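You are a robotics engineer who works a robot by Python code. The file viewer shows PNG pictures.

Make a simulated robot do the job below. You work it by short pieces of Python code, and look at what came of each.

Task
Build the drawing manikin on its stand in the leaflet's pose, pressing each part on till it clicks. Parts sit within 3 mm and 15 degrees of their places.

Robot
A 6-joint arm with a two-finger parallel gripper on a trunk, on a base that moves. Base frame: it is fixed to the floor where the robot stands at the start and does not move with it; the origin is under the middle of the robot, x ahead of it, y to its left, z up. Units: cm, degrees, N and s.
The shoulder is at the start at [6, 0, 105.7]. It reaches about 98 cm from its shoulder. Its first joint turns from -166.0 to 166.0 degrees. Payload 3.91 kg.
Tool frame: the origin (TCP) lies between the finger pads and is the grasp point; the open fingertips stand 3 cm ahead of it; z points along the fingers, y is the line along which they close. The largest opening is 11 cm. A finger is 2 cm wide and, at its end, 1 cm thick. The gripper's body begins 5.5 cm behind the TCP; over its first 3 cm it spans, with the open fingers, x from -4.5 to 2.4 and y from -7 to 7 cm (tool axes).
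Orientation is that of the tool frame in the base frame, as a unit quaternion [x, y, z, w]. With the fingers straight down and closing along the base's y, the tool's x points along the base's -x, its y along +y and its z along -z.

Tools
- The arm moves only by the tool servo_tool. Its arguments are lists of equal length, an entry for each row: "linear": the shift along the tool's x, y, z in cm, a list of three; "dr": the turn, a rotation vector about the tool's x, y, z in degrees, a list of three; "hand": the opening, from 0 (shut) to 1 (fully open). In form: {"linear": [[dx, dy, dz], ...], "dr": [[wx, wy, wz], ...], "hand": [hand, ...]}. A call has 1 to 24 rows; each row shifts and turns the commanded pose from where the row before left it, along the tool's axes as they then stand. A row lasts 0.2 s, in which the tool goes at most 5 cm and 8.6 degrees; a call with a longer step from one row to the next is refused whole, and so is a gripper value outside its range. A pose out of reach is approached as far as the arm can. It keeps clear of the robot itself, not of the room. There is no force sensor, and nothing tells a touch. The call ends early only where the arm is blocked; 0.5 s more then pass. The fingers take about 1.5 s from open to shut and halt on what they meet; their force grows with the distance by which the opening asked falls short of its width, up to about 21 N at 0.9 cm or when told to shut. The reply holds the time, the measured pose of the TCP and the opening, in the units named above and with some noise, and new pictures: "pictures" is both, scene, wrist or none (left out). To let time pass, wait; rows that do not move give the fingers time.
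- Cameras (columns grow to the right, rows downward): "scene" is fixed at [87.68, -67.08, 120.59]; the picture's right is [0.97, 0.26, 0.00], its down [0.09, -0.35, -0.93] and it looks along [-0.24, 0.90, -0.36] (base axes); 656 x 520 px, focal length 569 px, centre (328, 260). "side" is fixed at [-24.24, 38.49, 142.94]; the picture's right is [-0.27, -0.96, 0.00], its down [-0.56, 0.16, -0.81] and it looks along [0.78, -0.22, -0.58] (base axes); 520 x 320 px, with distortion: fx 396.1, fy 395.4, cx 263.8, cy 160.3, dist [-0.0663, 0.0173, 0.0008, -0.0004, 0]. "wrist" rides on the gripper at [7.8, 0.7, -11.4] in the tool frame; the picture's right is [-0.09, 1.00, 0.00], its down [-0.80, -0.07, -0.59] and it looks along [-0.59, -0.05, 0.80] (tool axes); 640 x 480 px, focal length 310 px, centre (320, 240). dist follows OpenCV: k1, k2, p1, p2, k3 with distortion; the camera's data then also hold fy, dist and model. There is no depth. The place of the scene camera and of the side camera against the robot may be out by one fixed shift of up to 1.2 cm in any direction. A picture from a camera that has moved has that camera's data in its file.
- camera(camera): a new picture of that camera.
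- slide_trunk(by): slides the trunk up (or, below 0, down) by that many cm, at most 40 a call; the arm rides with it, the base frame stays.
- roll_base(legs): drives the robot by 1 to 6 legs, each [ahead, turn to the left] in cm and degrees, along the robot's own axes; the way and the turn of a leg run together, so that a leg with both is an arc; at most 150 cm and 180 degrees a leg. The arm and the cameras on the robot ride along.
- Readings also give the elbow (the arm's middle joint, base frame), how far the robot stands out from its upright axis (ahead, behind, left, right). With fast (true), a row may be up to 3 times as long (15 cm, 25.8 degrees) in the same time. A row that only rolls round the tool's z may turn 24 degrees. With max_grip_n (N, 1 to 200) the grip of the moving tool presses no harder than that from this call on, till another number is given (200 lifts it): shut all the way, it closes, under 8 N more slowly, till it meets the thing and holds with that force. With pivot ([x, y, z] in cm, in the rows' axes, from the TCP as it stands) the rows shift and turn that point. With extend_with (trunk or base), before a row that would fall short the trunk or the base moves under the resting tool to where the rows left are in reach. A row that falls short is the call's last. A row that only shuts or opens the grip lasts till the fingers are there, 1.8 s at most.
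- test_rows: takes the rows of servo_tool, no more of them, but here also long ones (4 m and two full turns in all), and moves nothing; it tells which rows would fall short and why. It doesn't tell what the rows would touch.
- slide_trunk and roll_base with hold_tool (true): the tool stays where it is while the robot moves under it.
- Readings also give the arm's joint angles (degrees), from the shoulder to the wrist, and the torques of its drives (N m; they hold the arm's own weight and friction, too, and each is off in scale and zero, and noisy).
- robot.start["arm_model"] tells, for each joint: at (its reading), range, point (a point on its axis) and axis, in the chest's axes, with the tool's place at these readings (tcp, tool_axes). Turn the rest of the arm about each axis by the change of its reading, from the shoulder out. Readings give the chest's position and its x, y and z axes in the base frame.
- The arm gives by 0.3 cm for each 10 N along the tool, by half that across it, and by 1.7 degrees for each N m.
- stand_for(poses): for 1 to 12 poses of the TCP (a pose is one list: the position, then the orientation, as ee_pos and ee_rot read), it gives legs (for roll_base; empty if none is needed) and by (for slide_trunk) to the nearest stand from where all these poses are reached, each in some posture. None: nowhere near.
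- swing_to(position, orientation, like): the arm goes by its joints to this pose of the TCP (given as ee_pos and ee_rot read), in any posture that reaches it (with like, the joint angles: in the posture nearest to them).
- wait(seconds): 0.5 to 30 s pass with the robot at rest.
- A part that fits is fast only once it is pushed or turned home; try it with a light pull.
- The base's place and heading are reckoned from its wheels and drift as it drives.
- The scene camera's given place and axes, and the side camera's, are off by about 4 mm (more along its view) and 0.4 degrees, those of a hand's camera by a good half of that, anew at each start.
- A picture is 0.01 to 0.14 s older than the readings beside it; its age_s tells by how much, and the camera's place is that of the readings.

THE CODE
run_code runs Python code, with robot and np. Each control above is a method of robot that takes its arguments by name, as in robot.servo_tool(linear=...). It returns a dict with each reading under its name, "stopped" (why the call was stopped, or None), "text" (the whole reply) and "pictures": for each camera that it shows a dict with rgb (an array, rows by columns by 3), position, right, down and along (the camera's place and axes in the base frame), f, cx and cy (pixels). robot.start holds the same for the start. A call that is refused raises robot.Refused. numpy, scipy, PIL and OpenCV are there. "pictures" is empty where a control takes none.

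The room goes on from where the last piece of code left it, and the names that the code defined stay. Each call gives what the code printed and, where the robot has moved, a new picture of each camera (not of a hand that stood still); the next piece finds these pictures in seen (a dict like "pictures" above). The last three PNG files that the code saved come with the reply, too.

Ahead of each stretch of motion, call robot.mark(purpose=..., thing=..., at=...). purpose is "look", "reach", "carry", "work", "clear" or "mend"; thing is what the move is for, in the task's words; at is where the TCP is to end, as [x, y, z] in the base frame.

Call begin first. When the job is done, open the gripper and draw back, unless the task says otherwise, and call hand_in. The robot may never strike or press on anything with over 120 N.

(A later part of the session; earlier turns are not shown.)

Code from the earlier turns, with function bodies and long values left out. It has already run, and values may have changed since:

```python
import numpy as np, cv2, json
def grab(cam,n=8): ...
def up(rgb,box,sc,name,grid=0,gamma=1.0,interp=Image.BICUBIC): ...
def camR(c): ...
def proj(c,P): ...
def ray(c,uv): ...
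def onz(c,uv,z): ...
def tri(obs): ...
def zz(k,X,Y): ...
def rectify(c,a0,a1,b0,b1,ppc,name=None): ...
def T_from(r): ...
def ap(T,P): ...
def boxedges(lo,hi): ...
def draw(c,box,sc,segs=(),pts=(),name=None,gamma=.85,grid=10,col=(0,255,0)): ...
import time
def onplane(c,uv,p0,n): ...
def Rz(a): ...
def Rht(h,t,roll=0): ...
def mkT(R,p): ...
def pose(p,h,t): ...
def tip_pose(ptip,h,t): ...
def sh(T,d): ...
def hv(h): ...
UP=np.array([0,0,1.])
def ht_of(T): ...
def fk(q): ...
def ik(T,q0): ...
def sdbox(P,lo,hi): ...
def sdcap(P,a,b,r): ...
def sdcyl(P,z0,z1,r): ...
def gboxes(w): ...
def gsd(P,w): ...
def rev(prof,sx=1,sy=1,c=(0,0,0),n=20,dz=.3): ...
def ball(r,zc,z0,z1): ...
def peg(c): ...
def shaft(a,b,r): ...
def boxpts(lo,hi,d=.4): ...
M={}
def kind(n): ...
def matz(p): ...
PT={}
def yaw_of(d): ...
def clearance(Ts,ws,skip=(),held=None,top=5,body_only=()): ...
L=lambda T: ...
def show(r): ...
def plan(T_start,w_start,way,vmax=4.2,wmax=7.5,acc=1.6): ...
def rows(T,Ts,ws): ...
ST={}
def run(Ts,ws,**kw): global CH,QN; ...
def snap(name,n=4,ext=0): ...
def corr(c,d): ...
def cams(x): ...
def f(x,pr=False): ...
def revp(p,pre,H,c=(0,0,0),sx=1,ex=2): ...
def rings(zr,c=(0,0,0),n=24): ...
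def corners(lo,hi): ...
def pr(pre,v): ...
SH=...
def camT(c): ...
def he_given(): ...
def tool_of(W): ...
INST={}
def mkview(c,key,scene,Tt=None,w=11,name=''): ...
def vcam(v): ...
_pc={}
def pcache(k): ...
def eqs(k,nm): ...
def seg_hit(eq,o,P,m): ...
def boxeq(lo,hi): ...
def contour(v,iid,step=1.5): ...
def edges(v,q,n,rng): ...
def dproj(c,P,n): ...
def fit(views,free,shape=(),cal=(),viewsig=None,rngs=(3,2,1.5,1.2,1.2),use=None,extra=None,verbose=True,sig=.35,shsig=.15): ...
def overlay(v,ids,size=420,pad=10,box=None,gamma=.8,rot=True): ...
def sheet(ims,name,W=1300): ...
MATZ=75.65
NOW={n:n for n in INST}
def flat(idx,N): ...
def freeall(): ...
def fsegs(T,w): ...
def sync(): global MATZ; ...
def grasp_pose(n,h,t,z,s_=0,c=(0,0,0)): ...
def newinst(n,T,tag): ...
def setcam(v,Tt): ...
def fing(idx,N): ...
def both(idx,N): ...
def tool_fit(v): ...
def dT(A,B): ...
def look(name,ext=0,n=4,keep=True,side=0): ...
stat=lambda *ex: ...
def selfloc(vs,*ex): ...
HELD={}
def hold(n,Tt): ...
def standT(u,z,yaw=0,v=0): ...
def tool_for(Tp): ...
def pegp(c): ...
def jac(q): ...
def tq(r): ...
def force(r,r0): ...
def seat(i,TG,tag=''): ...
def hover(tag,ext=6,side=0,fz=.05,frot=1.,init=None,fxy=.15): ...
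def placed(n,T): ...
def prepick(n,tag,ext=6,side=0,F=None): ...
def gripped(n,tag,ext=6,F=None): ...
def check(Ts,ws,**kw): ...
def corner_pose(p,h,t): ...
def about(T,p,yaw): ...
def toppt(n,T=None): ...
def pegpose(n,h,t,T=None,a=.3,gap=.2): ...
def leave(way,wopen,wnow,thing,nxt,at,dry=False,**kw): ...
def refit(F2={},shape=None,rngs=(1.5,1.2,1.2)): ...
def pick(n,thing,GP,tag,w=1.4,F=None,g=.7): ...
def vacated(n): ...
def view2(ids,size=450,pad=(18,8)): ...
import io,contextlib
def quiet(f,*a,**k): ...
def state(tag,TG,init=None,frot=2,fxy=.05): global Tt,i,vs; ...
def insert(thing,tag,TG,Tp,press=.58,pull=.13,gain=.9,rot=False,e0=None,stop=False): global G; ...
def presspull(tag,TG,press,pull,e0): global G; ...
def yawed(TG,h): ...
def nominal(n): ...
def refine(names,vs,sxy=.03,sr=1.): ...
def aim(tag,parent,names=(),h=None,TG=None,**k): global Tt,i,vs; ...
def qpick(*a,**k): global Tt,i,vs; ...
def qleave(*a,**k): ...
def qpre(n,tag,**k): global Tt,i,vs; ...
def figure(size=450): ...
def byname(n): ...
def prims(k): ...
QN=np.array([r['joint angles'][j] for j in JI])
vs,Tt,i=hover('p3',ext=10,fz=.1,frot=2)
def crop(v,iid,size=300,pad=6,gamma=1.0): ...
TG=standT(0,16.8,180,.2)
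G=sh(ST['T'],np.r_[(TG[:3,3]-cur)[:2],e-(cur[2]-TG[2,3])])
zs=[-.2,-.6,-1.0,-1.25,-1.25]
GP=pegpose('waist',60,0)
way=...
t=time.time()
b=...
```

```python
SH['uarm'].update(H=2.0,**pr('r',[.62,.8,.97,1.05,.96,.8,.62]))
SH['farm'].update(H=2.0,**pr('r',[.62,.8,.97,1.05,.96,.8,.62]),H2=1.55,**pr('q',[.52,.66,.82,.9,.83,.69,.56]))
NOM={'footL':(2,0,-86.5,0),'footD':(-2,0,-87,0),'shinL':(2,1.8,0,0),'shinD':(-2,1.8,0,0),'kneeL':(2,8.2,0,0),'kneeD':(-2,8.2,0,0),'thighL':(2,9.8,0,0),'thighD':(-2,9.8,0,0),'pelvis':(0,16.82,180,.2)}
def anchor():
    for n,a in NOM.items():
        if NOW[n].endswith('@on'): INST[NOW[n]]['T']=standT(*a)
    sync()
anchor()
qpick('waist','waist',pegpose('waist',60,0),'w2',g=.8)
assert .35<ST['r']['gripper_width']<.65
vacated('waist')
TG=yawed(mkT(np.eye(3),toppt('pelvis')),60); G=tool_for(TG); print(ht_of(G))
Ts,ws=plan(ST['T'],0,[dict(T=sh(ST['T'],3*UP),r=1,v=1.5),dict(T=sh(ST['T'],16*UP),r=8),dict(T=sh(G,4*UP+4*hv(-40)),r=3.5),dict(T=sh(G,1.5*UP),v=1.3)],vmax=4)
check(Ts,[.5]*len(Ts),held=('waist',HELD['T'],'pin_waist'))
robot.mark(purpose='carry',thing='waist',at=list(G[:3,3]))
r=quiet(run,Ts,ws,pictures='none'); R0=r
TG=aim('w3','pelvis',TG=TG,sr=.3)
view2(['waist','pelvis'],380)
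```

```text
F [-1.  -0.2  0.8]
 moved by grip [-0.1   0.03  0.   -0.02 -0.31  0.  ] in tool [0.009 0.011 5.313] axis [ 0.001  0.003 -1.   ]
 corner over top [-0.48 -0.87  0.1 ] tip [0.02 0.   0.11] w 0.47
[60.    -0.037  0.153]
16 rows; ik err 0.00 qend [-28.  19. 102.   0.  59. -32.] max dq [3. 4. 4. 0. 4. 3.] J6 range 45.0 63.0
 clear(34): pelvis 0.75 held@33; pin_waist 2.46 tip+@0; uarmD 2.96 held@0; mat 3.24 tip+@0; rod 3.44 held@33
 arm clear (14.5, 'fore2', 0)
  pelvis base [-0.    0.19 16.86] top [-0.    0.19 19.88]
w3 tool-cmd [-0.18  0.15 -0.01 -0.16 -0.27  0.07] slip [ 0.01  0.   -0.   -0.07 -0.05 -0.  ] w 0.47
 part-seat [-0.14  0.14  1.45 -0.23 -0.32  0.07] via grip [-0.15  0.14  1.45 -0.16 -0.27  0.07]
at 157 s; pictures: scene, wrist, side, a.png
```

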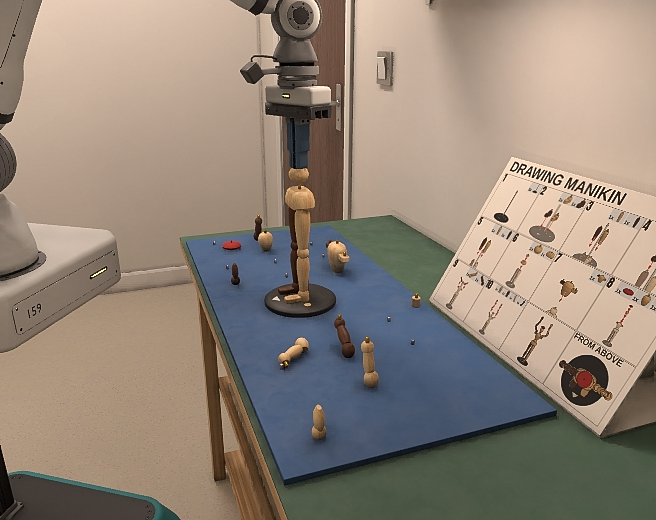

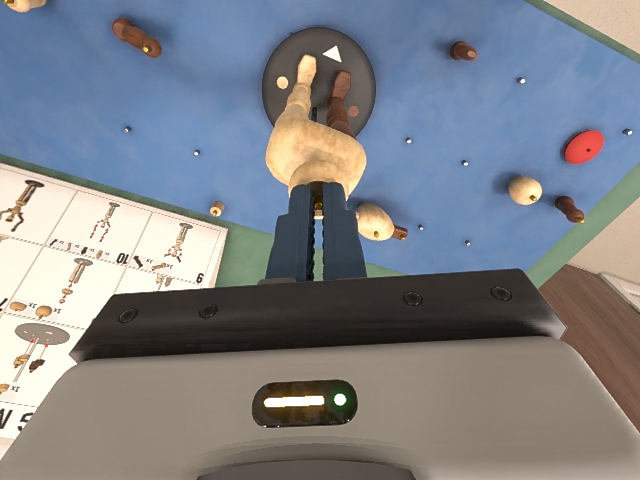

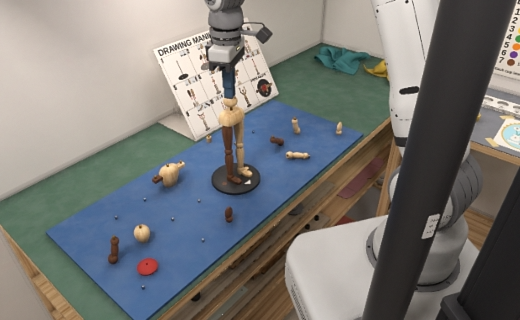

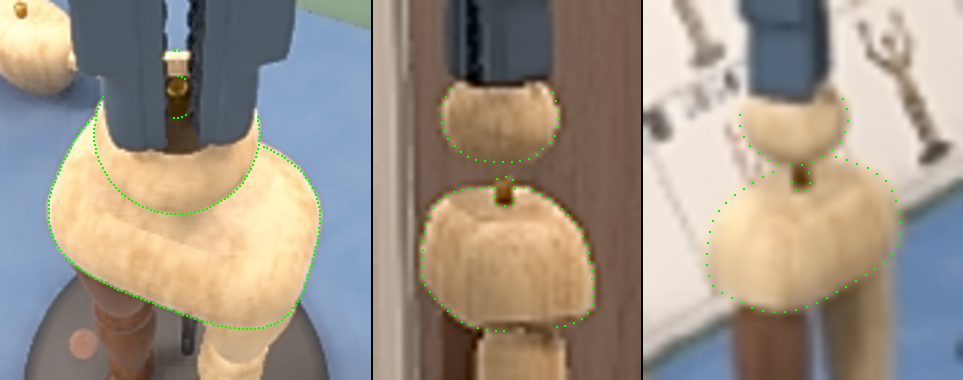

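```python
ok=insert('waist','w',TG,INST[i]['T'],press=.55,pull=.14); print(ok)
view2(['waist','pelvis'],300)
if ok:
    placed('waist',TG); NOM['waist']=(0,19.85,0,.2)
    GP=pegpose('chest',40,0); print(clearance([GP],[1.5]),ik(GP,QN)[0].round())
    way=[dict(T=sh(G,3*UP),w=1.2,r=2,v=1.8),dict(T=pose([60.5,38,104],45,0),w=1.7,r=6),dict(T=sh(GP,7*UP),w=1.7,r=3),dict(T=sh(GP,1.8*UP),w=1.7,v=3)]
    qleave(way,1.2,.5,'waist','chest',GP,dry=True)
```

```text
on peg: F [ 0.9 -2.4 -0.3] dz 0.24
wp F [  2.1   0.1 -10.1] give 0.55 part in seat [0.01 0.02 0.03] [0.7 0.6 0. ] slip [-0.    0.01  0.03  0.68  0.68 -0.05] w 0.47
wq F [-0.7 -3.5  2.7] give -0.14 part in seat [0.01 0.03 0.04] [1.1 0.6 0. ] slip [-0.    0.01  0.03  1.02  0.64 -0.05] w 0.47
rose 0.00
True
chest 0.20 tip+@0; mat 6.23 tip+@0; pelvis 7.28 cam@0; thighD 8.19 cam@0; pin_shinD 8.45 tip+@0 [-41.  48.  85.   0.  48.   1.]
15 rows; ik err 0.00 qend [-41.  46.  85.   0.  49.   1.] max dq [3. 4. 5. 0. 4. 7.] J6 range 49.0 64.0
 clear(31): waist -0.24 tip+@1; chest 1.40 tip-@30; pelvis 1.57 tip+@1; rod 4.30 tip-@1; thighL 4.65 tip-@2
 arm clear (11.0, 'fore2', 14)
at 160 s; pictures: scene, wrist, side, a.png
```

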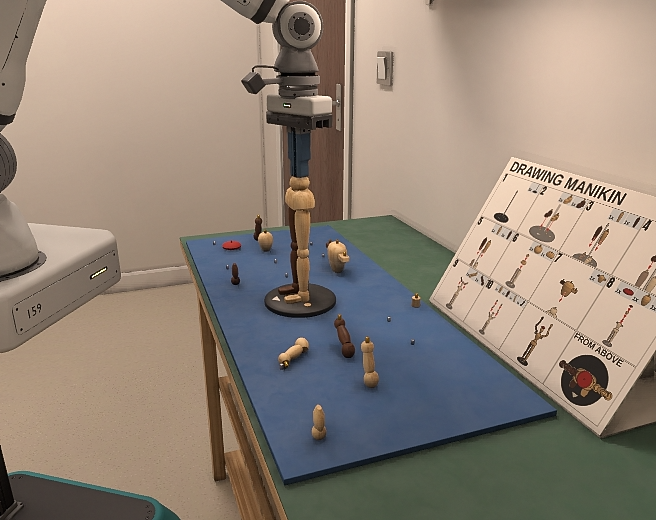

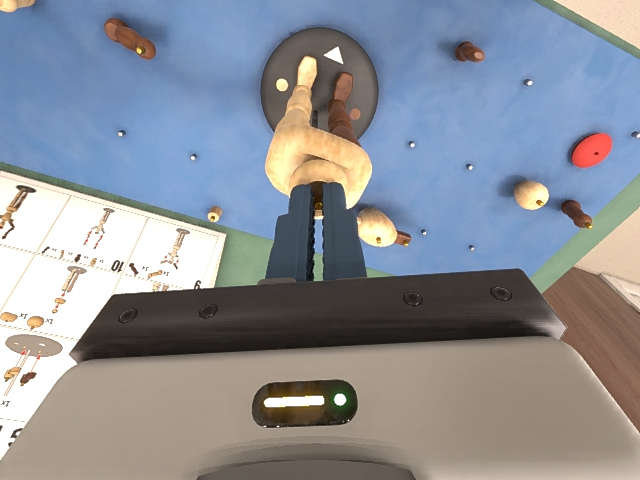

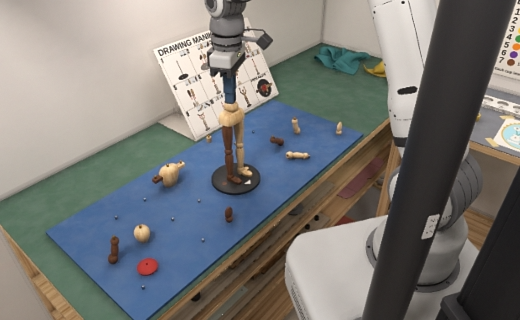

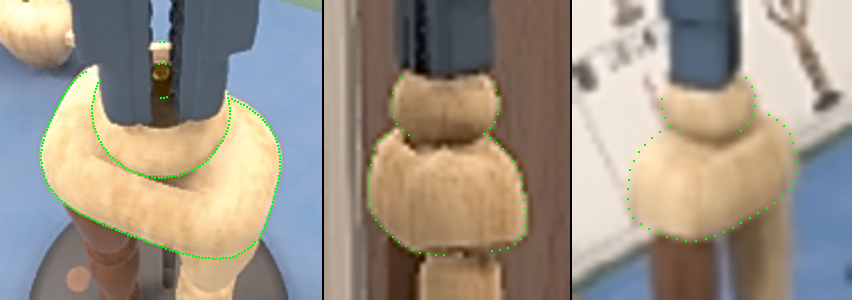

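```python
qleave(way,1.2,.5,'waist','chest',GP)
A=INST['chest']['T'].copy(); qpre('chest','c1')
sheet([overlay(vs[0],NOW.values(),box=(180,60,460,280),size=350),figure(500)],'a.png')
if np.abs(dT(INST['chest']['T'],A)[:2]).max()<.15 and len(contour(vs[0],'chest')):
    print('as measured')
```

```text
15 rows; ik err 0.00 qend [-41.  46.  85.   0.  49.   1.] max dq [3. 4. 5. 0. 4. 7.] J6 range 49.0 64.0
 clear(31): waist -0.24 tip+@1; chest 1.40 tip-@30; pelvis 1.57 tip+@1; rod 4.30 tip-@1; thighL 4.65 tip-@2
 arm clear (11.0, 'fore2', 14)
 tool fit-cmd [-0.18  0.05  0.12  0.12 -0.23 -0.  ]
chest [61.661 40.668 75.761] yaw -55.2 lean [0. 0.] sd [0.  0.  0.1] c1w:293/0.22 c1s:83/0.15 c1d:69/0.11
 moved [ 0.01 -0.    0.    0.    0.    0.09]
as measured
at 163 s; pictures: scene, wrist, side, a.png
```

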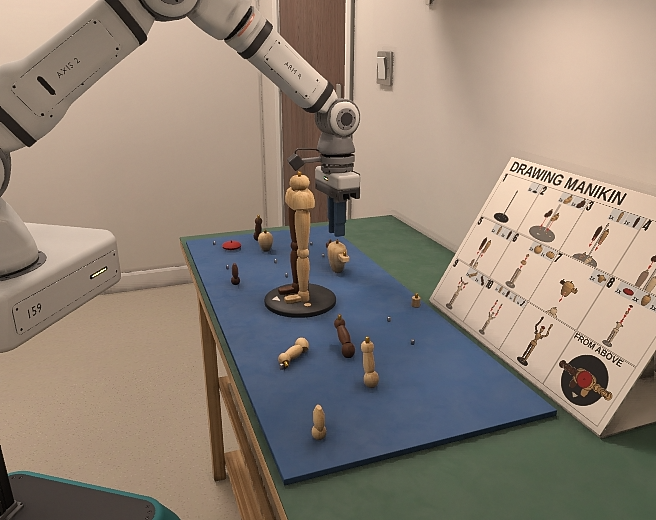

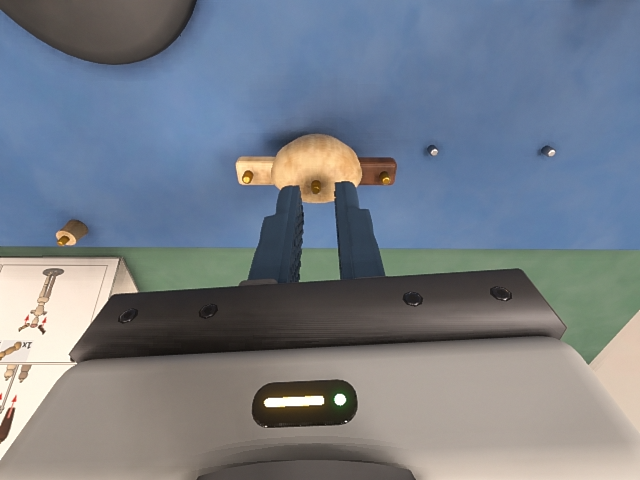

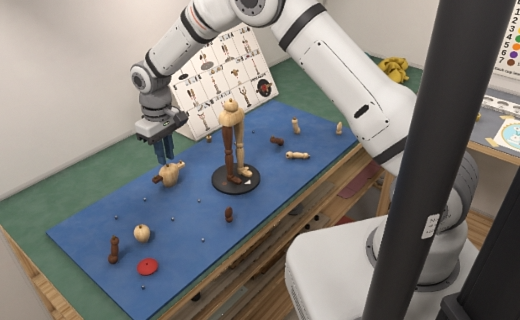

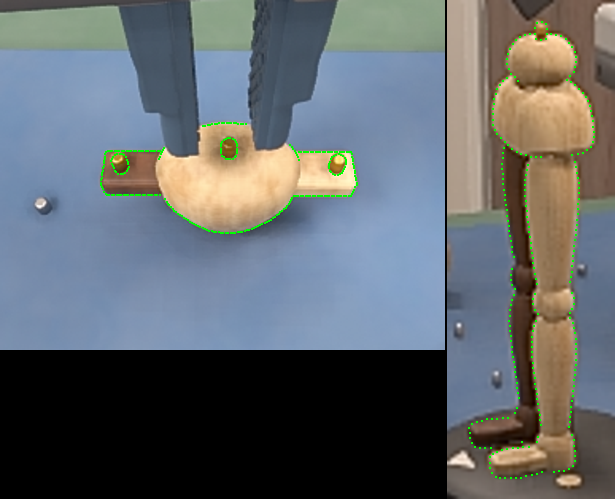

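```python
qpick('chest','chest',pegpose('chest',40,0,gap=.17),'c2',g=.8)
assert .35<ST['r']['gripper_width']<.65
vacated('chest')
TG=mkT(INST['stand']['T'][:3,:3],toppt('waist')); G=tool_for(TG); print(ht_of(G))
Ts,ws=plan(ST['T'],0,[dict(T=sh(ST['T'],3*UP),r=1,v=1.3),dict(T=sh(ST['T'],21*UP),r=7),dict(T=sh(G,4*UP+4*hv(80)),r=3.5),dict(T=sh(G,1.5*UP),v=1.3)],vmax=3.8)
check(Ts,[.5]*len(Ts),held=('chest',HELD['T'],'pin_chest'))
robot.mark(purpose='carry',thing='chest',at=list(G[:3,3]))
r=quiet(run,Ts,ws,pictures='none'); R0=r
TG=aim('c3','waist',['pelvis'],TG=TG,sr=.3)
view2(['chest','waist','pelvis'],420)
```

```text
F [-0.2 -0.6 -0.3]
 moved by grip [ 0.03 -0.03 -0.   -0.17 -0.29 -0.2 ] in tool [ 0.166 -0.011  9.128] axis [ 0.     0.005 -1.   ]
 corner over top [-0.63 -0.55  0.1 ] tip [0.14 0.09 0.1 ] w 0.48
[40.001 -0.008  0.269]
16 rows; ik err 0.00 qend [-28.  16.  96.   0.  68. -12.] max dq [2. 4. 4. 0. 4. 2.] J6 range 47.0 72.0
 clear(32): waist 0.75 held@31; pelvis 2.95 held@31; pin_chest 6.20 tip+@0; mat 6.98 tip+@0; thighD 8.40 cam@0
 arm clear (10.4, 'fore2', 0)
  waist base [ 0.02  0.2  19.88] top [ 0.02  0.2  22.09]
  pelvis base [ 0.    0.17 16.88] top [ 0.01  0.17 19.9 ]
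c3 tool-cmd [-0.14  0.03  0.04 -0.05  0.11  0.01] slip [ 0.01  0.01 -0.    0.08 -0.03 -0.18] w 0.48
 part-seat [-0.17  0.05  1.54  0.03  0.07 -0.17] via grip [-0.18  0.04  1.54 -0.05  0.11  0.01]
at 168 s; pictures: scene, wrist, side, a.png
```

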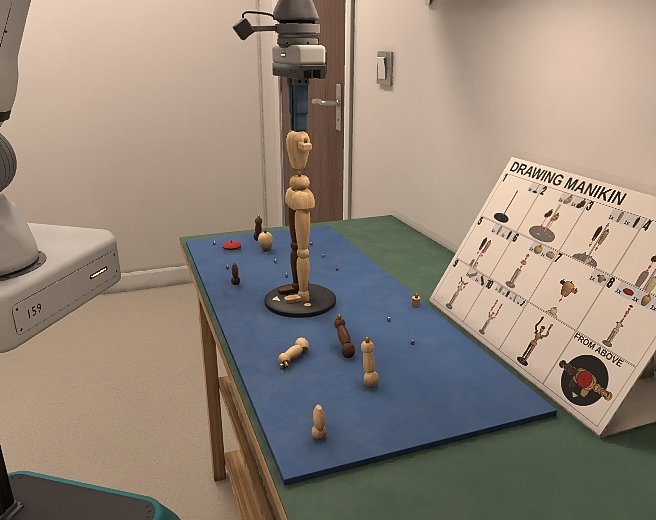

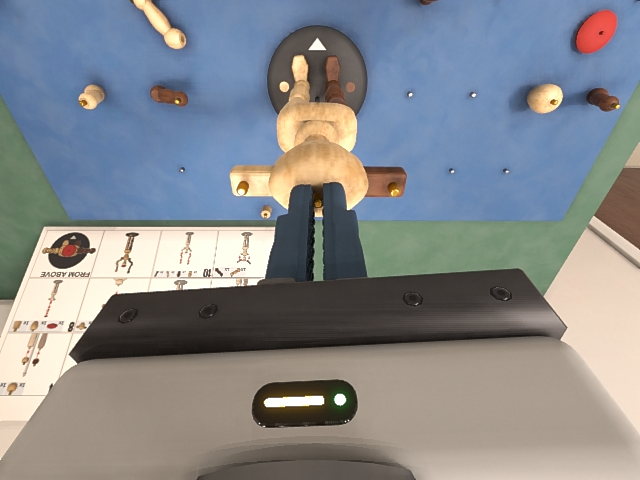

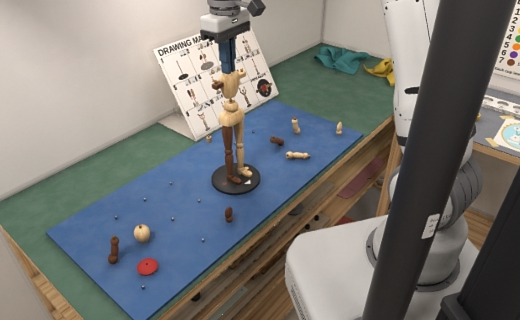

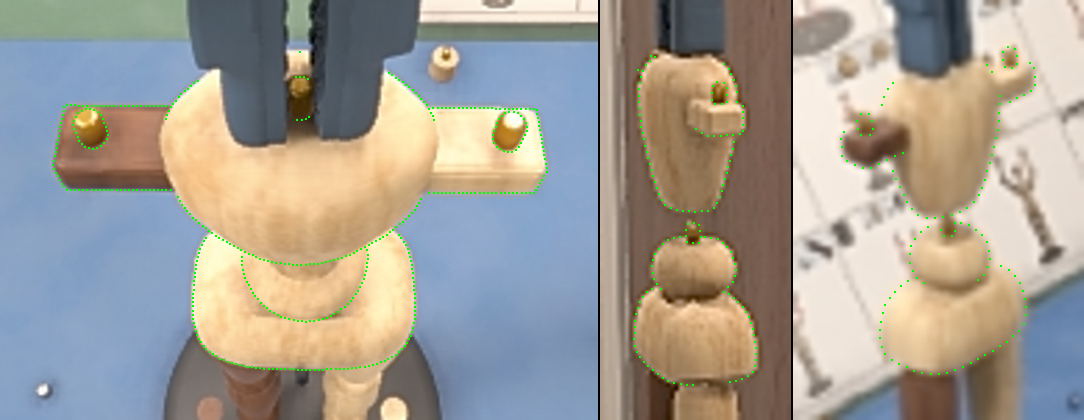

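```python
INST['pinC']=dict(k='pin',T=mkT(np.eye(3),INST['chest']['T'][:3,3]))
tmp=[dict(v,scene=dict(v['scene'],pinC='pinC')) for v in vs]
quiet(fit,tmp,{'pinC':dict(x=.3,y=.3)}); off=INST['pinC']['T'][:3,3]-INST['chest']['T'][:3,3]; print('pin - chest axis',off)
assert np.abs(off).max()<.12
ok=insert('chest','c',TG,INST[i]['T'],press=.55,pull=.14); print(ok)
view2(['chest','waist','pelvis'],300)
TGc=INST[i]['T'].copy(); print(yaw_of(TGc[:3,0]))
PT['chest']=TG
for h,t in((90,25),(100,25),(100,30),(110,25),(60,0),(120,25),(80,30)):
    GP=pegpose('neck',h,t); q,e=ik(GP,QN); p=fk(q)[1]; P=ap(TG,M['chest'])
    print(h,t,q.round(),round(e,2),'arm',round(min(sdcap(P,p[2],p[3],6.5).min(),sdcap(P,p[3],p[4],6.5).min()),1),clearance([GP],[1.5],top=3))
```

```text
pin - chest axis [-0.002  0.014  0.   ]
on peg: F [ 0.7 -1.  -0.8] dz 0.09
cp F [ -0.5  -0.4 -11.8] give 0.57 part in seat [ 0.01  0.   -0.03] [-0.  -0.1 -0.7] slip [ 0.   -0.01 -0.01 -0.07  0.1  -0.71] w 0.48
cq F [ 2.4 -0.1  3.5] give -0.09 part in seat [ 0.02  0.02 -0.02] [-0.1  0.1 -0.6] slip [ 0.02  0.01 -0.01  0.14 -0.06 -0.63] w 0.48
rose 0.01
True
-55.96925174409056
90 25 [-16.  60.  70.  33.  48. -97.] 0.0 arm 2.8 neck 0.20 tip+@0; mat 1.83 tip+@0; leaflet 3.36 tip-@0
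100 25 [ -15.   62.   65.   31.   54. -103.] 0.0 arm 3.2 neck 0.20 tip-@0; mat 1.83 tip+@0; leaflet 3.44 tip-@0
100 30 [ -14.   63.   65.   37.   56. -109.] 0.0 arm 3.9 neck 0.20 tip-@0; mat 1.83 tip+@0; leaflet 3.54 tip-@0
110 25 [ -15.   65.   59.   29.   61. -110.] 0.0 arm 3.2 neck 0.21 tip-@0; mat 1.83 tip+@0; leaflet 3.54 tip-@0
60 0 [-23.  63.  60.  -0.  57. -37.] 0.0 arm 1.1 neck 0.20 tip+@0; mat 1.83 tip+@0; leaflet 3.51 tip-@0
120 25 [ -16.   68.   53.   26.   68. -116.] 0.0 arm 2.9 neck 0.21 tip-@0; mat 1.83 tip+@0; leaflet 2.85 rail@0
80 30 [-15.  58.  76.  44.  41. -98.] 0.0 arm 2.8 neck 0.20 tip+@0; mat 1.83 tip+@0; leaflet 3.48 tip-@0
at 171 s; pictures: scene, wrist, side, a.png
```

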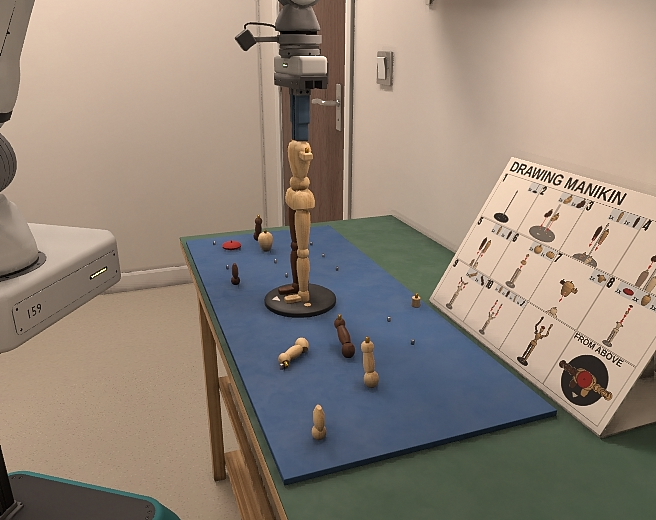

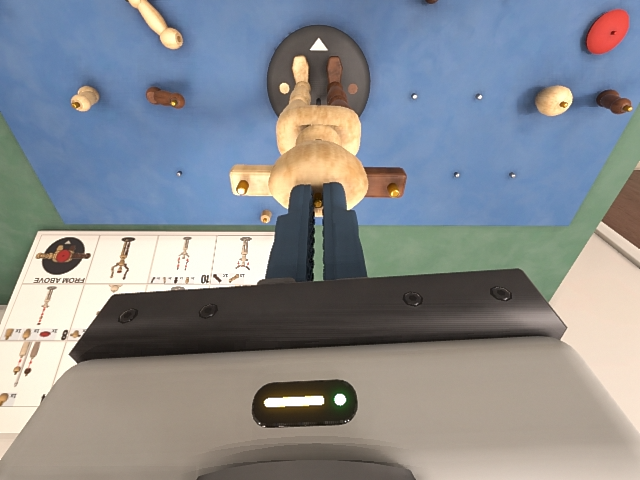

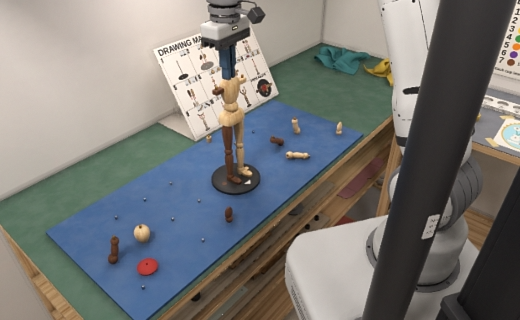

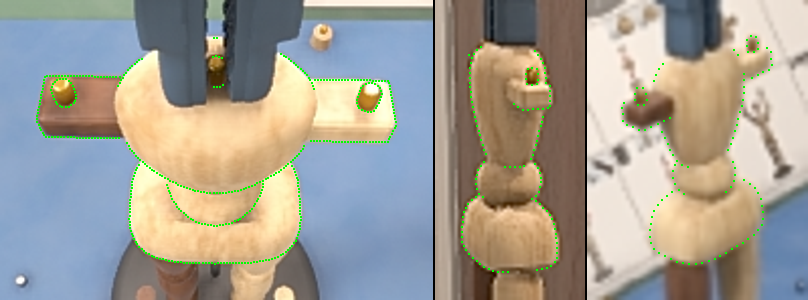

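```python
placed('chest',TG); NOM['chest']=(0,22.05,-.6,.2); anchor()
GP=pegpose('neck',98,25,a=.36)
way=[dict(T=sh(G,3*UP),w=1.2,r=2,v=1.8),dict(T=pose([75,21,108],78,14),w=1.7,r=8),dict(T=sh(GP,8*UP-1*hv(98)),w=1.7,r=3),dict(T=sh(GP,1.8*UP),w=1.7,v=3)]
qleave(way,1.2,.5,'chest','neck',GP)
qpre('neck','n1')
sheet([overlay(vs[0],NOW.values(),box=(230,110,410,260),size=350),figure(550)],'a.png')
```

```text
19 rows; ik err 0.00 qend [ -15.   60.   66.   31.   54. -101.] max dq [ 2.  5.  3.  4.  2. 10.] J6 range 54.0 69.0
 clear(39): chest -0.18 tip+@1; neck 1.44 tip+@38; mat 3.63 tip+@38; leaflet 4.24 tip-@38; waist 5.34 tip+@1
 arm clear (4.0, 'fore2', 18)
 tool fit-cmd [ 0.07  0.27  0.08 -0.01  0.08  0.03]
neck [79.63  27.438 75.729] yaw 0.0 lean [0. 0.] sd [0.01 0.01] n1w:100/0.25 n1s:29/0.16 n1d:15/0.19
 moved [ 0.03 -0.06  0.    0.    0.    0.  ]
at 175 s; pictures: scene, wrist, side, a.png
```

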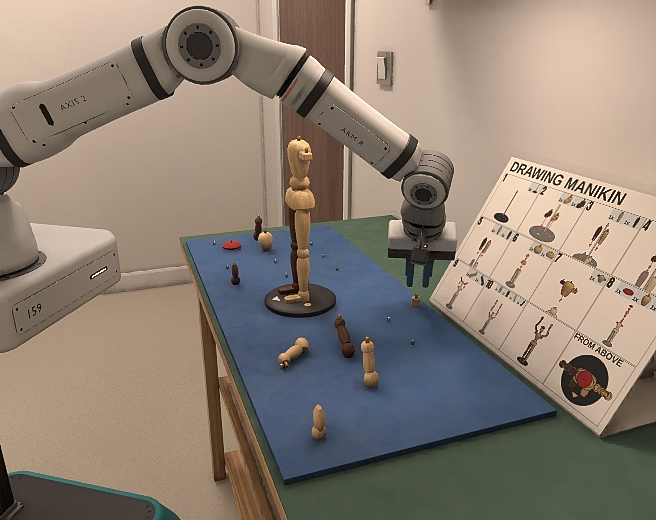

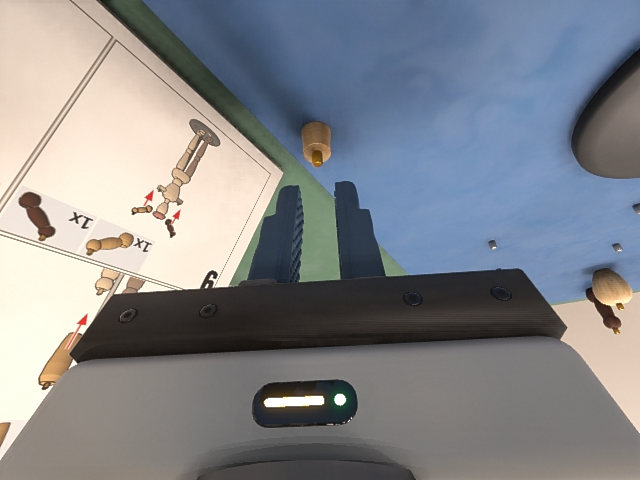

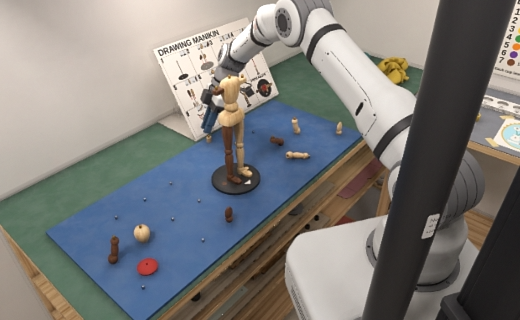

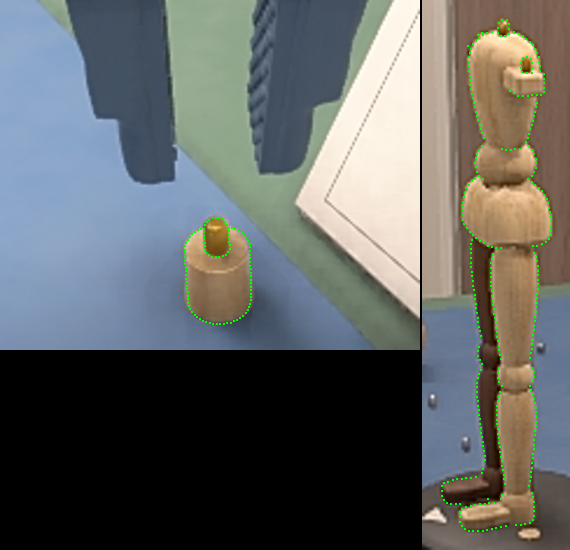

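```python
_prims2=prims
SH['neck']['rb']=.83
def prims(k):
    if k=='neck':
        p=SH[k]; return {'b':rings([(0,p['rb']),(p['H'],p['r'])],n=32),'peg':pegp((0,0,p['H']))}
    return _prims2(k)
_pc.clear(); INST['neck']['T'][2,3]=MATZ
quiet(fit,vs+[byname(n) for n in('tD1w','c1w','p1w','sL1w')],{'neck':dict(x=.2,y=.2)},shape=['neck'],rngs=(2,1.5,1.2)); print(SH['neck'],INST['neck']['T'][:3,3]); sync()
qpick('neck','neck',pegpose('neck',98,25,a=.36),'n2',g=.9)
assert .35<ST['r']['gripper_width']<.65
vacated('neck')
TG=yawed(mkT(np.eye(3),toppt('chest')),70); G=tool_for(TG); print(ht_of(G))
Ts,ws=plan(ST['T'],0,[dict(T=sh(ST['T'],3*UP),r=1,v=1.3),dict(T=sh(ST['T'],[-2,-5,23]),r=9),dict(T=sh(G,4.5*UP+6*hv(-15)),r=4),dict(T=sh(G,1.5*UP),v=1.3)],vmax=4)
check(Ts,[.5]*len(Ts),held=('neck',HELD['T'],'pin_neck'))
robot.mark(purpose='carry',thing='neck',at=list(G[:3,3]))
r=quiet(run,Ts,ws,pictures='none'); R0=r
TG=aim('n3','chest',['waist'],TG=TG,sr=.3)
view2(['neck','chest'],400)
```

```text
{'H': np.float64(1.6291210149370885), 'r': np.float64(0.7397183220096826), 'rb': np.float64(0.826545871028904)} [79.622 27.505 75.761]
F [-1.5 -0.1  0.6]
 moved by grip [-0.18  0.02  0.   -0.35  0.09 -0.  ] in tool [1.308 0.04  4.856] axis [-0.428 -0.002 -0.904]
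 corner over top [ 0.11 -0.5   0.18] tip [-0.02  0.39  0.61] w 0.47
[70.    25.336 -0.094]
19 rows; ik err 0.00 qend [-20.   7. 109.  25.  50. -64.] max dq [1. 6. 6. 1. 3. 7.] J6 range 50.0 66.0
 clear(37): chest 0.75 held@36; pin_neck 1.85 tip-@0; mat 2.60 tip+@0; leaflet 3.88 held@0; pin_shinL 6.86 tip+@0
 arm clear (3.7, 'fore2', 0)
  chest base [-0.    0.2  22.07] top [ 0.    0.19 28.09]
  waist base [-0.01  0.21 19.86] top [-0.01  0.21 22.07]
n3 tool-cmd [-0.07  0.04  0.05  0.19  0.09  0.09] slip [-0.02 -0.06  0.04  0.04  0.49  0.  ] w 0.49
 part-seat [-0.09  0.    1.57  0.22  0.59  0.09] via grip [-0.07  0.06  1.54  0.19  0.09  0.09]
at 181 s; pictures: scene, wrist, side, a.png
```

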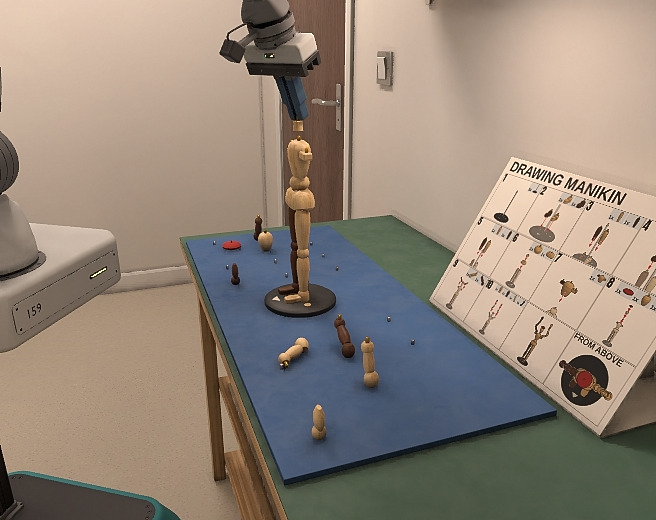

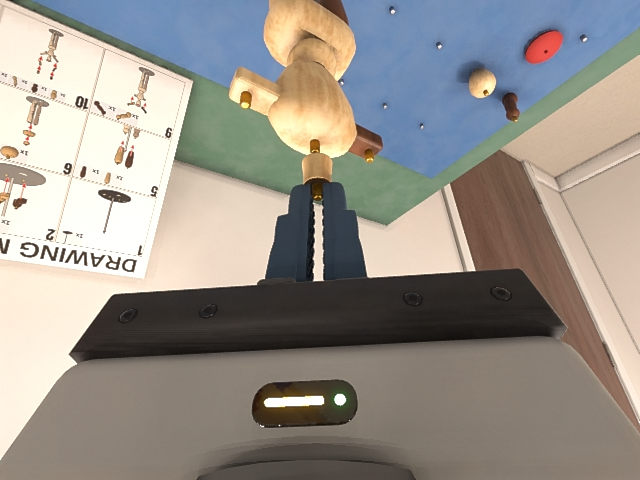

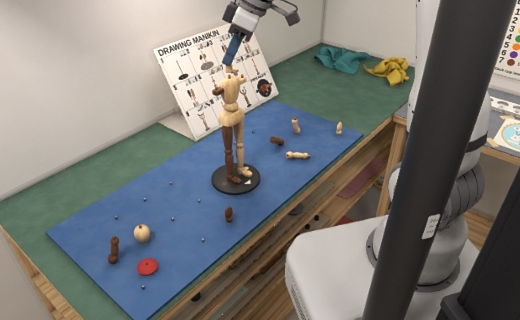

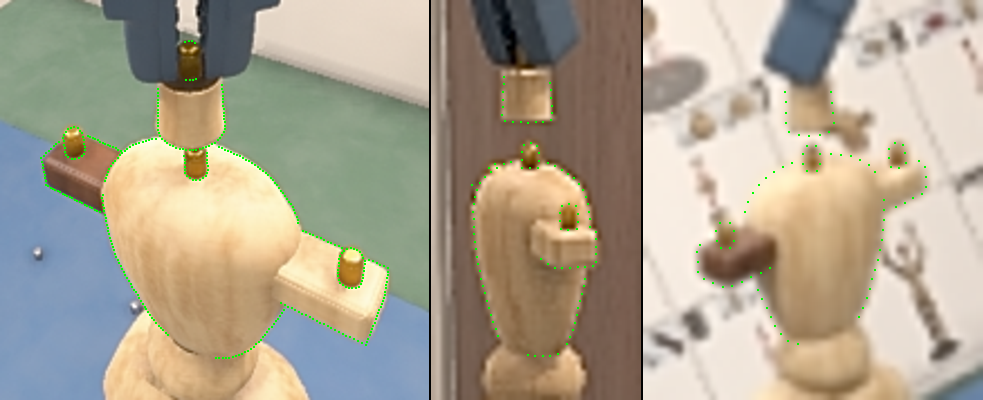

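```python
Tp=INST[i]['T'].copy(); Tp[:3,3]=(Tp[:3,3]+(Tt@HELD['T'])[:3,3])/2
ok=insert('neck','n',TG,Tp,press=.55,pull=.14); print(ok)
view2(['neck','chest'],300)
if ok:
    placed('neck',TG); NOM['neck']=(0,28.08,0,.2)
    GP=pegpose('head',45,0); print(clearance([GP],[1.5]),ik(GP,QN)[0].round())
    way=[dict(T=sh(G,3*UP-.7*hv(70)),w=1.2,r=2,v=1.8),dict(T=pose([49,37,111],55,10),w=1.7,r=7),dict(T=sh(GP,8*UP),w=1.7,r=3),dict(T=sh(GP,1.8*UP),w=1.7,v=3)]
    qleave(way,1.2,.5,'neck','head',GP,dry=True)
```

```text
on peg: F [-0.6 -0.4 -0.1] dz 0.08
np F [ -1.2  -2.1 -10.8] give 0.49 part in seat [ 0.   -0.02 -0.02] [ 0.1 -0.  -0. ] slip [-0.   -0.09  0.1  -0.33  0.11 -0.1 ] w 0.49
nq F [-1.2 -0.6  1.8] give -0.07 part in seat [ 0.   -0.03  0.  ] [-0.1  0.1 -0. ] slip [-0.   -0.09  0.11 -0.36  0.07 -0.07] w 0.49
rose 0.02
True
head 0.20 tip+@0; farmD 3.61 fin+@0; mat 4.43 tip+@0; beret 5.57 tip+@0; pin2 7.32 tip-@0 [-60.  43.  99.   0.  38.  15.]
19 rows; ik err 0.00 qend [-60.  41.  99.   0.  40.  15.] max dq [ 6.  5.  2.  6.  3. 13.] J6 range 40.0 54.0
 clear(43): neck -0.13 tip+@0; chest 0.93 tip+@1; head 1.40 tip+@42; farmD 3.64 tip+@42; mat 6.23 tip+@42
 arm clear (16.5, 'fore2', 2)
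at 184 s; pictures: scene, wrist, side, a.png
```

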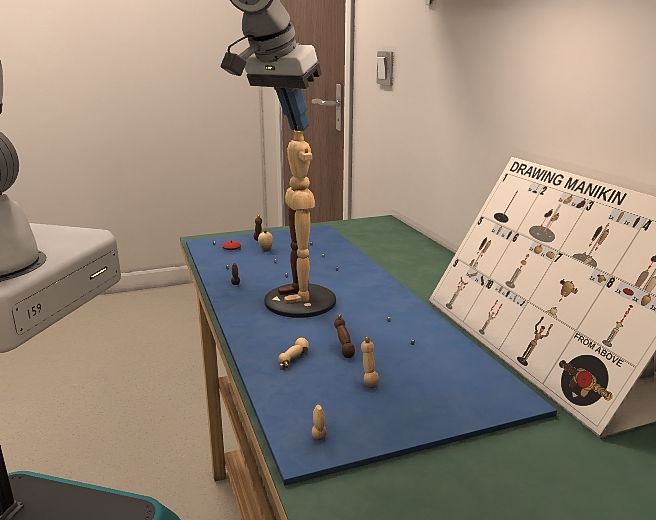

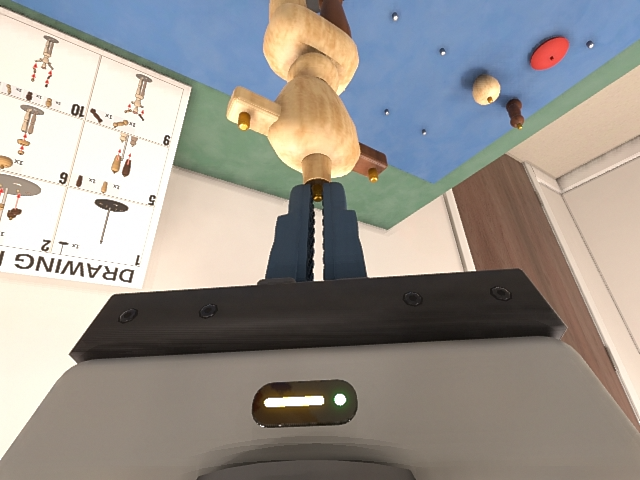

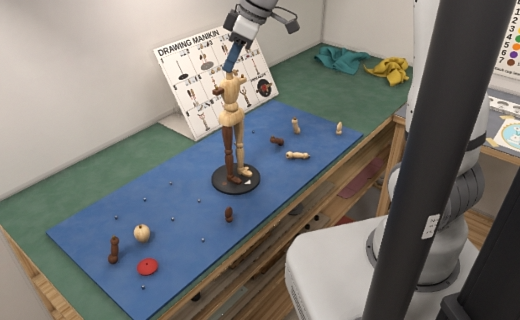

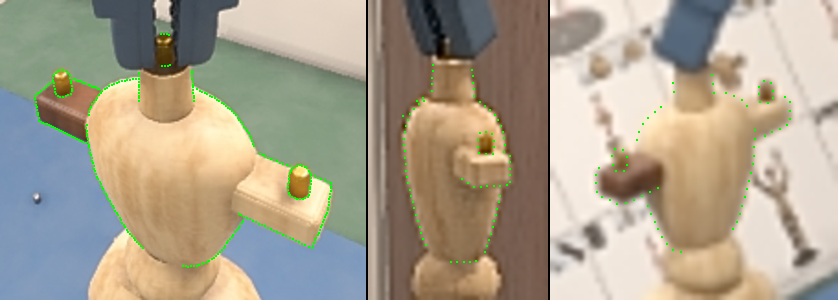

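```python
qleave(way,1.2,.5,'neck','head',GP)
qpre('head','h1')
sheet([overlay(vs[0],NOW.values(),box=(230,90,520,270),size=350),figure(550)],'a.png')
```

```text
19 rows; ik err 0.00 qend [-60.  41.  99.   0.  40.  15.] max dq [ 6.  5.  2.  6.  3. 13.] J6 range 40.0 54.0
 clear(43): neck -0.13 tip+@0; chest 0.93 tip+@1; head 1.40 tip+@42; farmD 3.64 tip+@42; mat 6.23 tip+@42
 arm clear (16.5, 'fore2', 2)
 tool fit-cmd [-0.15  0.1   0.03  0.13  0.04  0.29]
head [42.935 48.363 75.764] yaw 0.0 lean [0. 0.] sd [0.01 0.01] h1w:117/0.14 h1s:41/0.10 h1d:34/0.13
 moved [ 0.   -0.01  0.    0.    0.    0.  ]
at 188 s; pictures: scene, wrist, side, a.png
```

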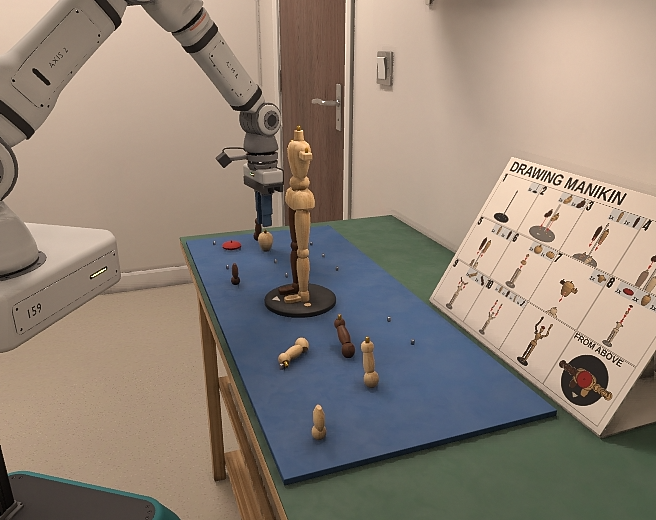

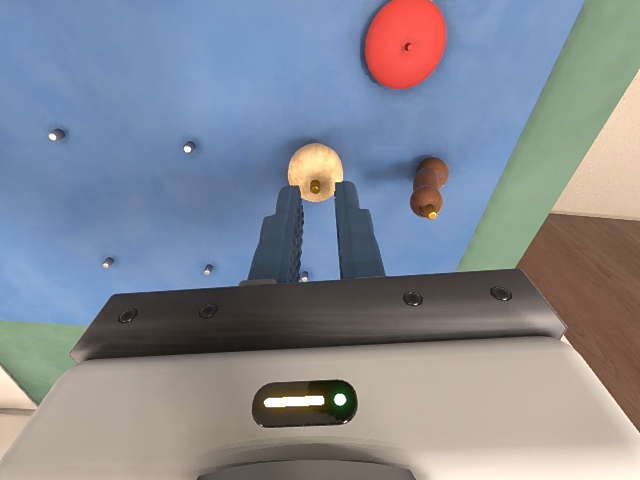

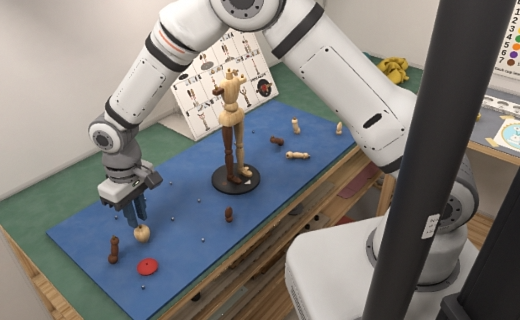

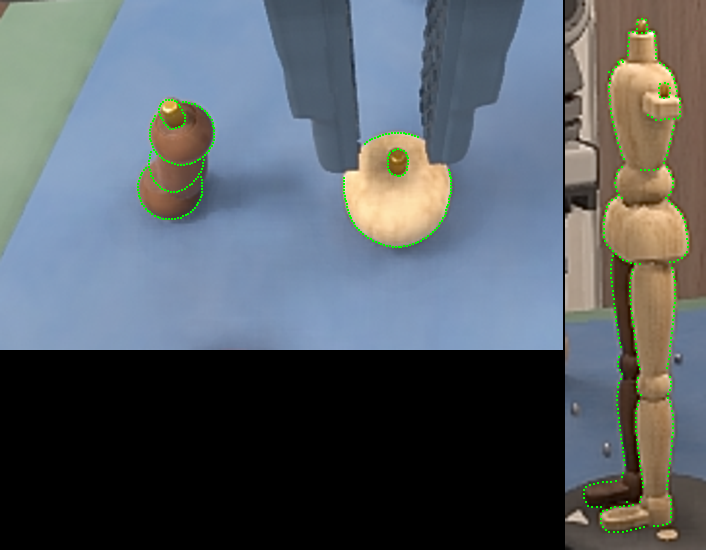

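```python
qpick('head','head',pegpose('head',45,0,gap=.17),'h2',g=.8)
assert .35<ST['r']['gripper_width']<.65
vacated('head')
TG=mkT(np.eye(3),toppt('neck')); G=tool_for(TG); print(ht_of(G))
Ts,ws=plan(ST['T'],0,[dict(T=sh(ST['T'],3*UP),r=1,v=1.3),dict(T=sh(ST['T'],[3,-5,27]),r=10),dict(T=sh(G,4*UP+5*hv(122)),r=4),dict(T=sh(G,1.5*UP),v=1.3)],vmax=4)
check(Ts,[.5]*len(Ts),held=('head',HELD['T'],'pin_head'))
robot.mark(purpose='carry',thing='head',at=list(G[:3,3]))
r=quiet(run,Ts,ws,pictures='none'); R0=r
TG=aim('h3','neck',['chest'],TG=TG,sr=.3)
view2(['head','neck','chest'],420)
```

```text
F [-0.8 -1.4  2.5]
 moved by grip [ 0.02 -0.04  0.   -0.22  0.51  0.  ] in tool [0.049 0.041 7.366] axis [-0.01  -0.002 -1.   ]
 corner over top [-0.68 -0.73  0.14] tip [ 0.03 -0.02  0.14] w 0.48
[45.297  0.586 -0.122]
20 rows; ik err 0.00 qend [-28.  14.  90.   0.  75. -17.] max dq [4. 4. 2. 0. 5. 4.] J6 range 38.0 78.0
 clear(42): neck 0.75 held@41; chest 2.38 held@41; farmD 3.90 held@1; pin_head 4.44 tip+@0; mat 5.22 tip+@0
 arm clear (16.4, 'fore2', 0)
  neck base [ 0.    0.18 28.09] top [ 0.    0.18 29.72]
  chest base [ 0.01  0.2  22.07] top [ 0.02  0.19 28.1 ]
h3 tool-cmd [ 0.03  0.12 -0.01  0.08  0.02  0.06] slip [-0.01 -0.02  0.02 -0.12  0.31 -0.  ] w 0.48
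 part-seat [ 0.02  0.12  1.52 -0.04  0.33  0.06] via grip [0.04 0.14 1.5  0.08 0.02 0.06]
at 194 s; pictures: scene, wrist, side, a.png
```

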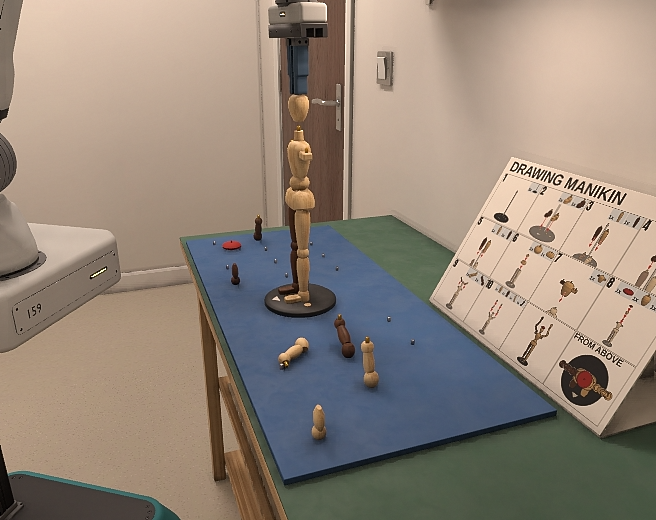

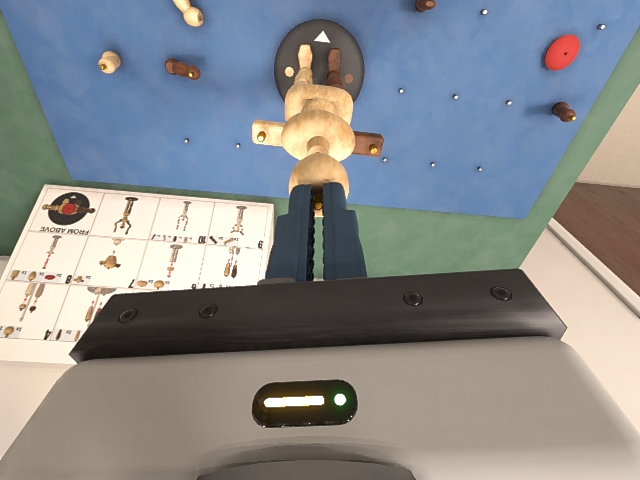

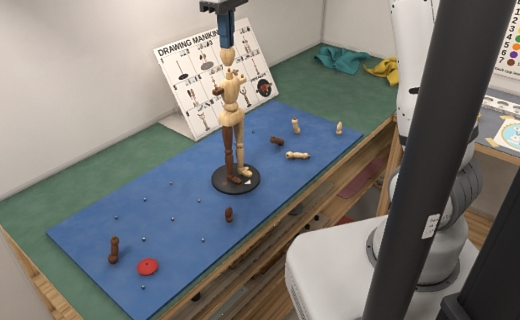

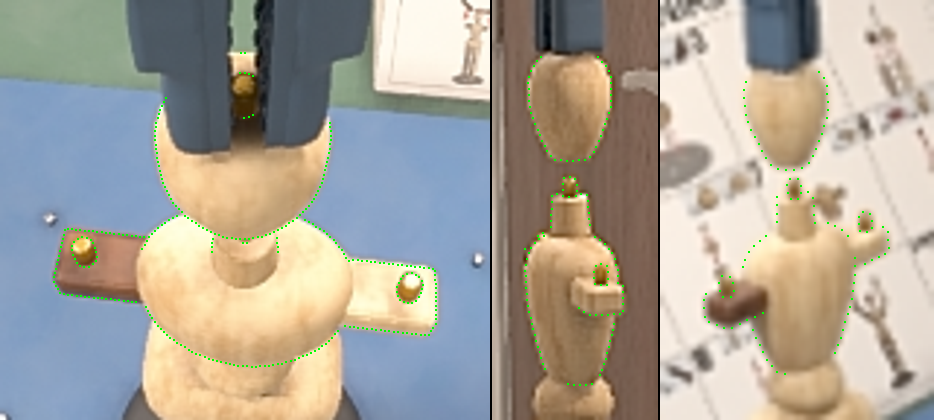

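```python
import inspect
ok=insert('head','h',TG,INST[i]['T'],press=.55,pull=.14); print(ok)
view2(['head','neck'],420)
```

```text
on peg: F [ 0.9 -0.4 -0.1] dz 0.13
hp F [ -0.7  -0.9 -11.2] give 0.50 part in seat [-0.02 -0.01  0.03] [-0.4 -0.4 -0. ] slip [ 0.01 -0.07  0.1  -0.41 -0.19 -0.07] w 0.48
hq F [ 0.5 -0.5  2.2] give -0.13 part in seat [-0.02 -0.02  0.03] [-0.3 -0.   0. ] slip [ 0.   -0.06  0.09 -0.34  0.02 -0.07] w 0.48
rose -0.00
True
at 197 s; pictures: scene, wrist, side, a.png
```

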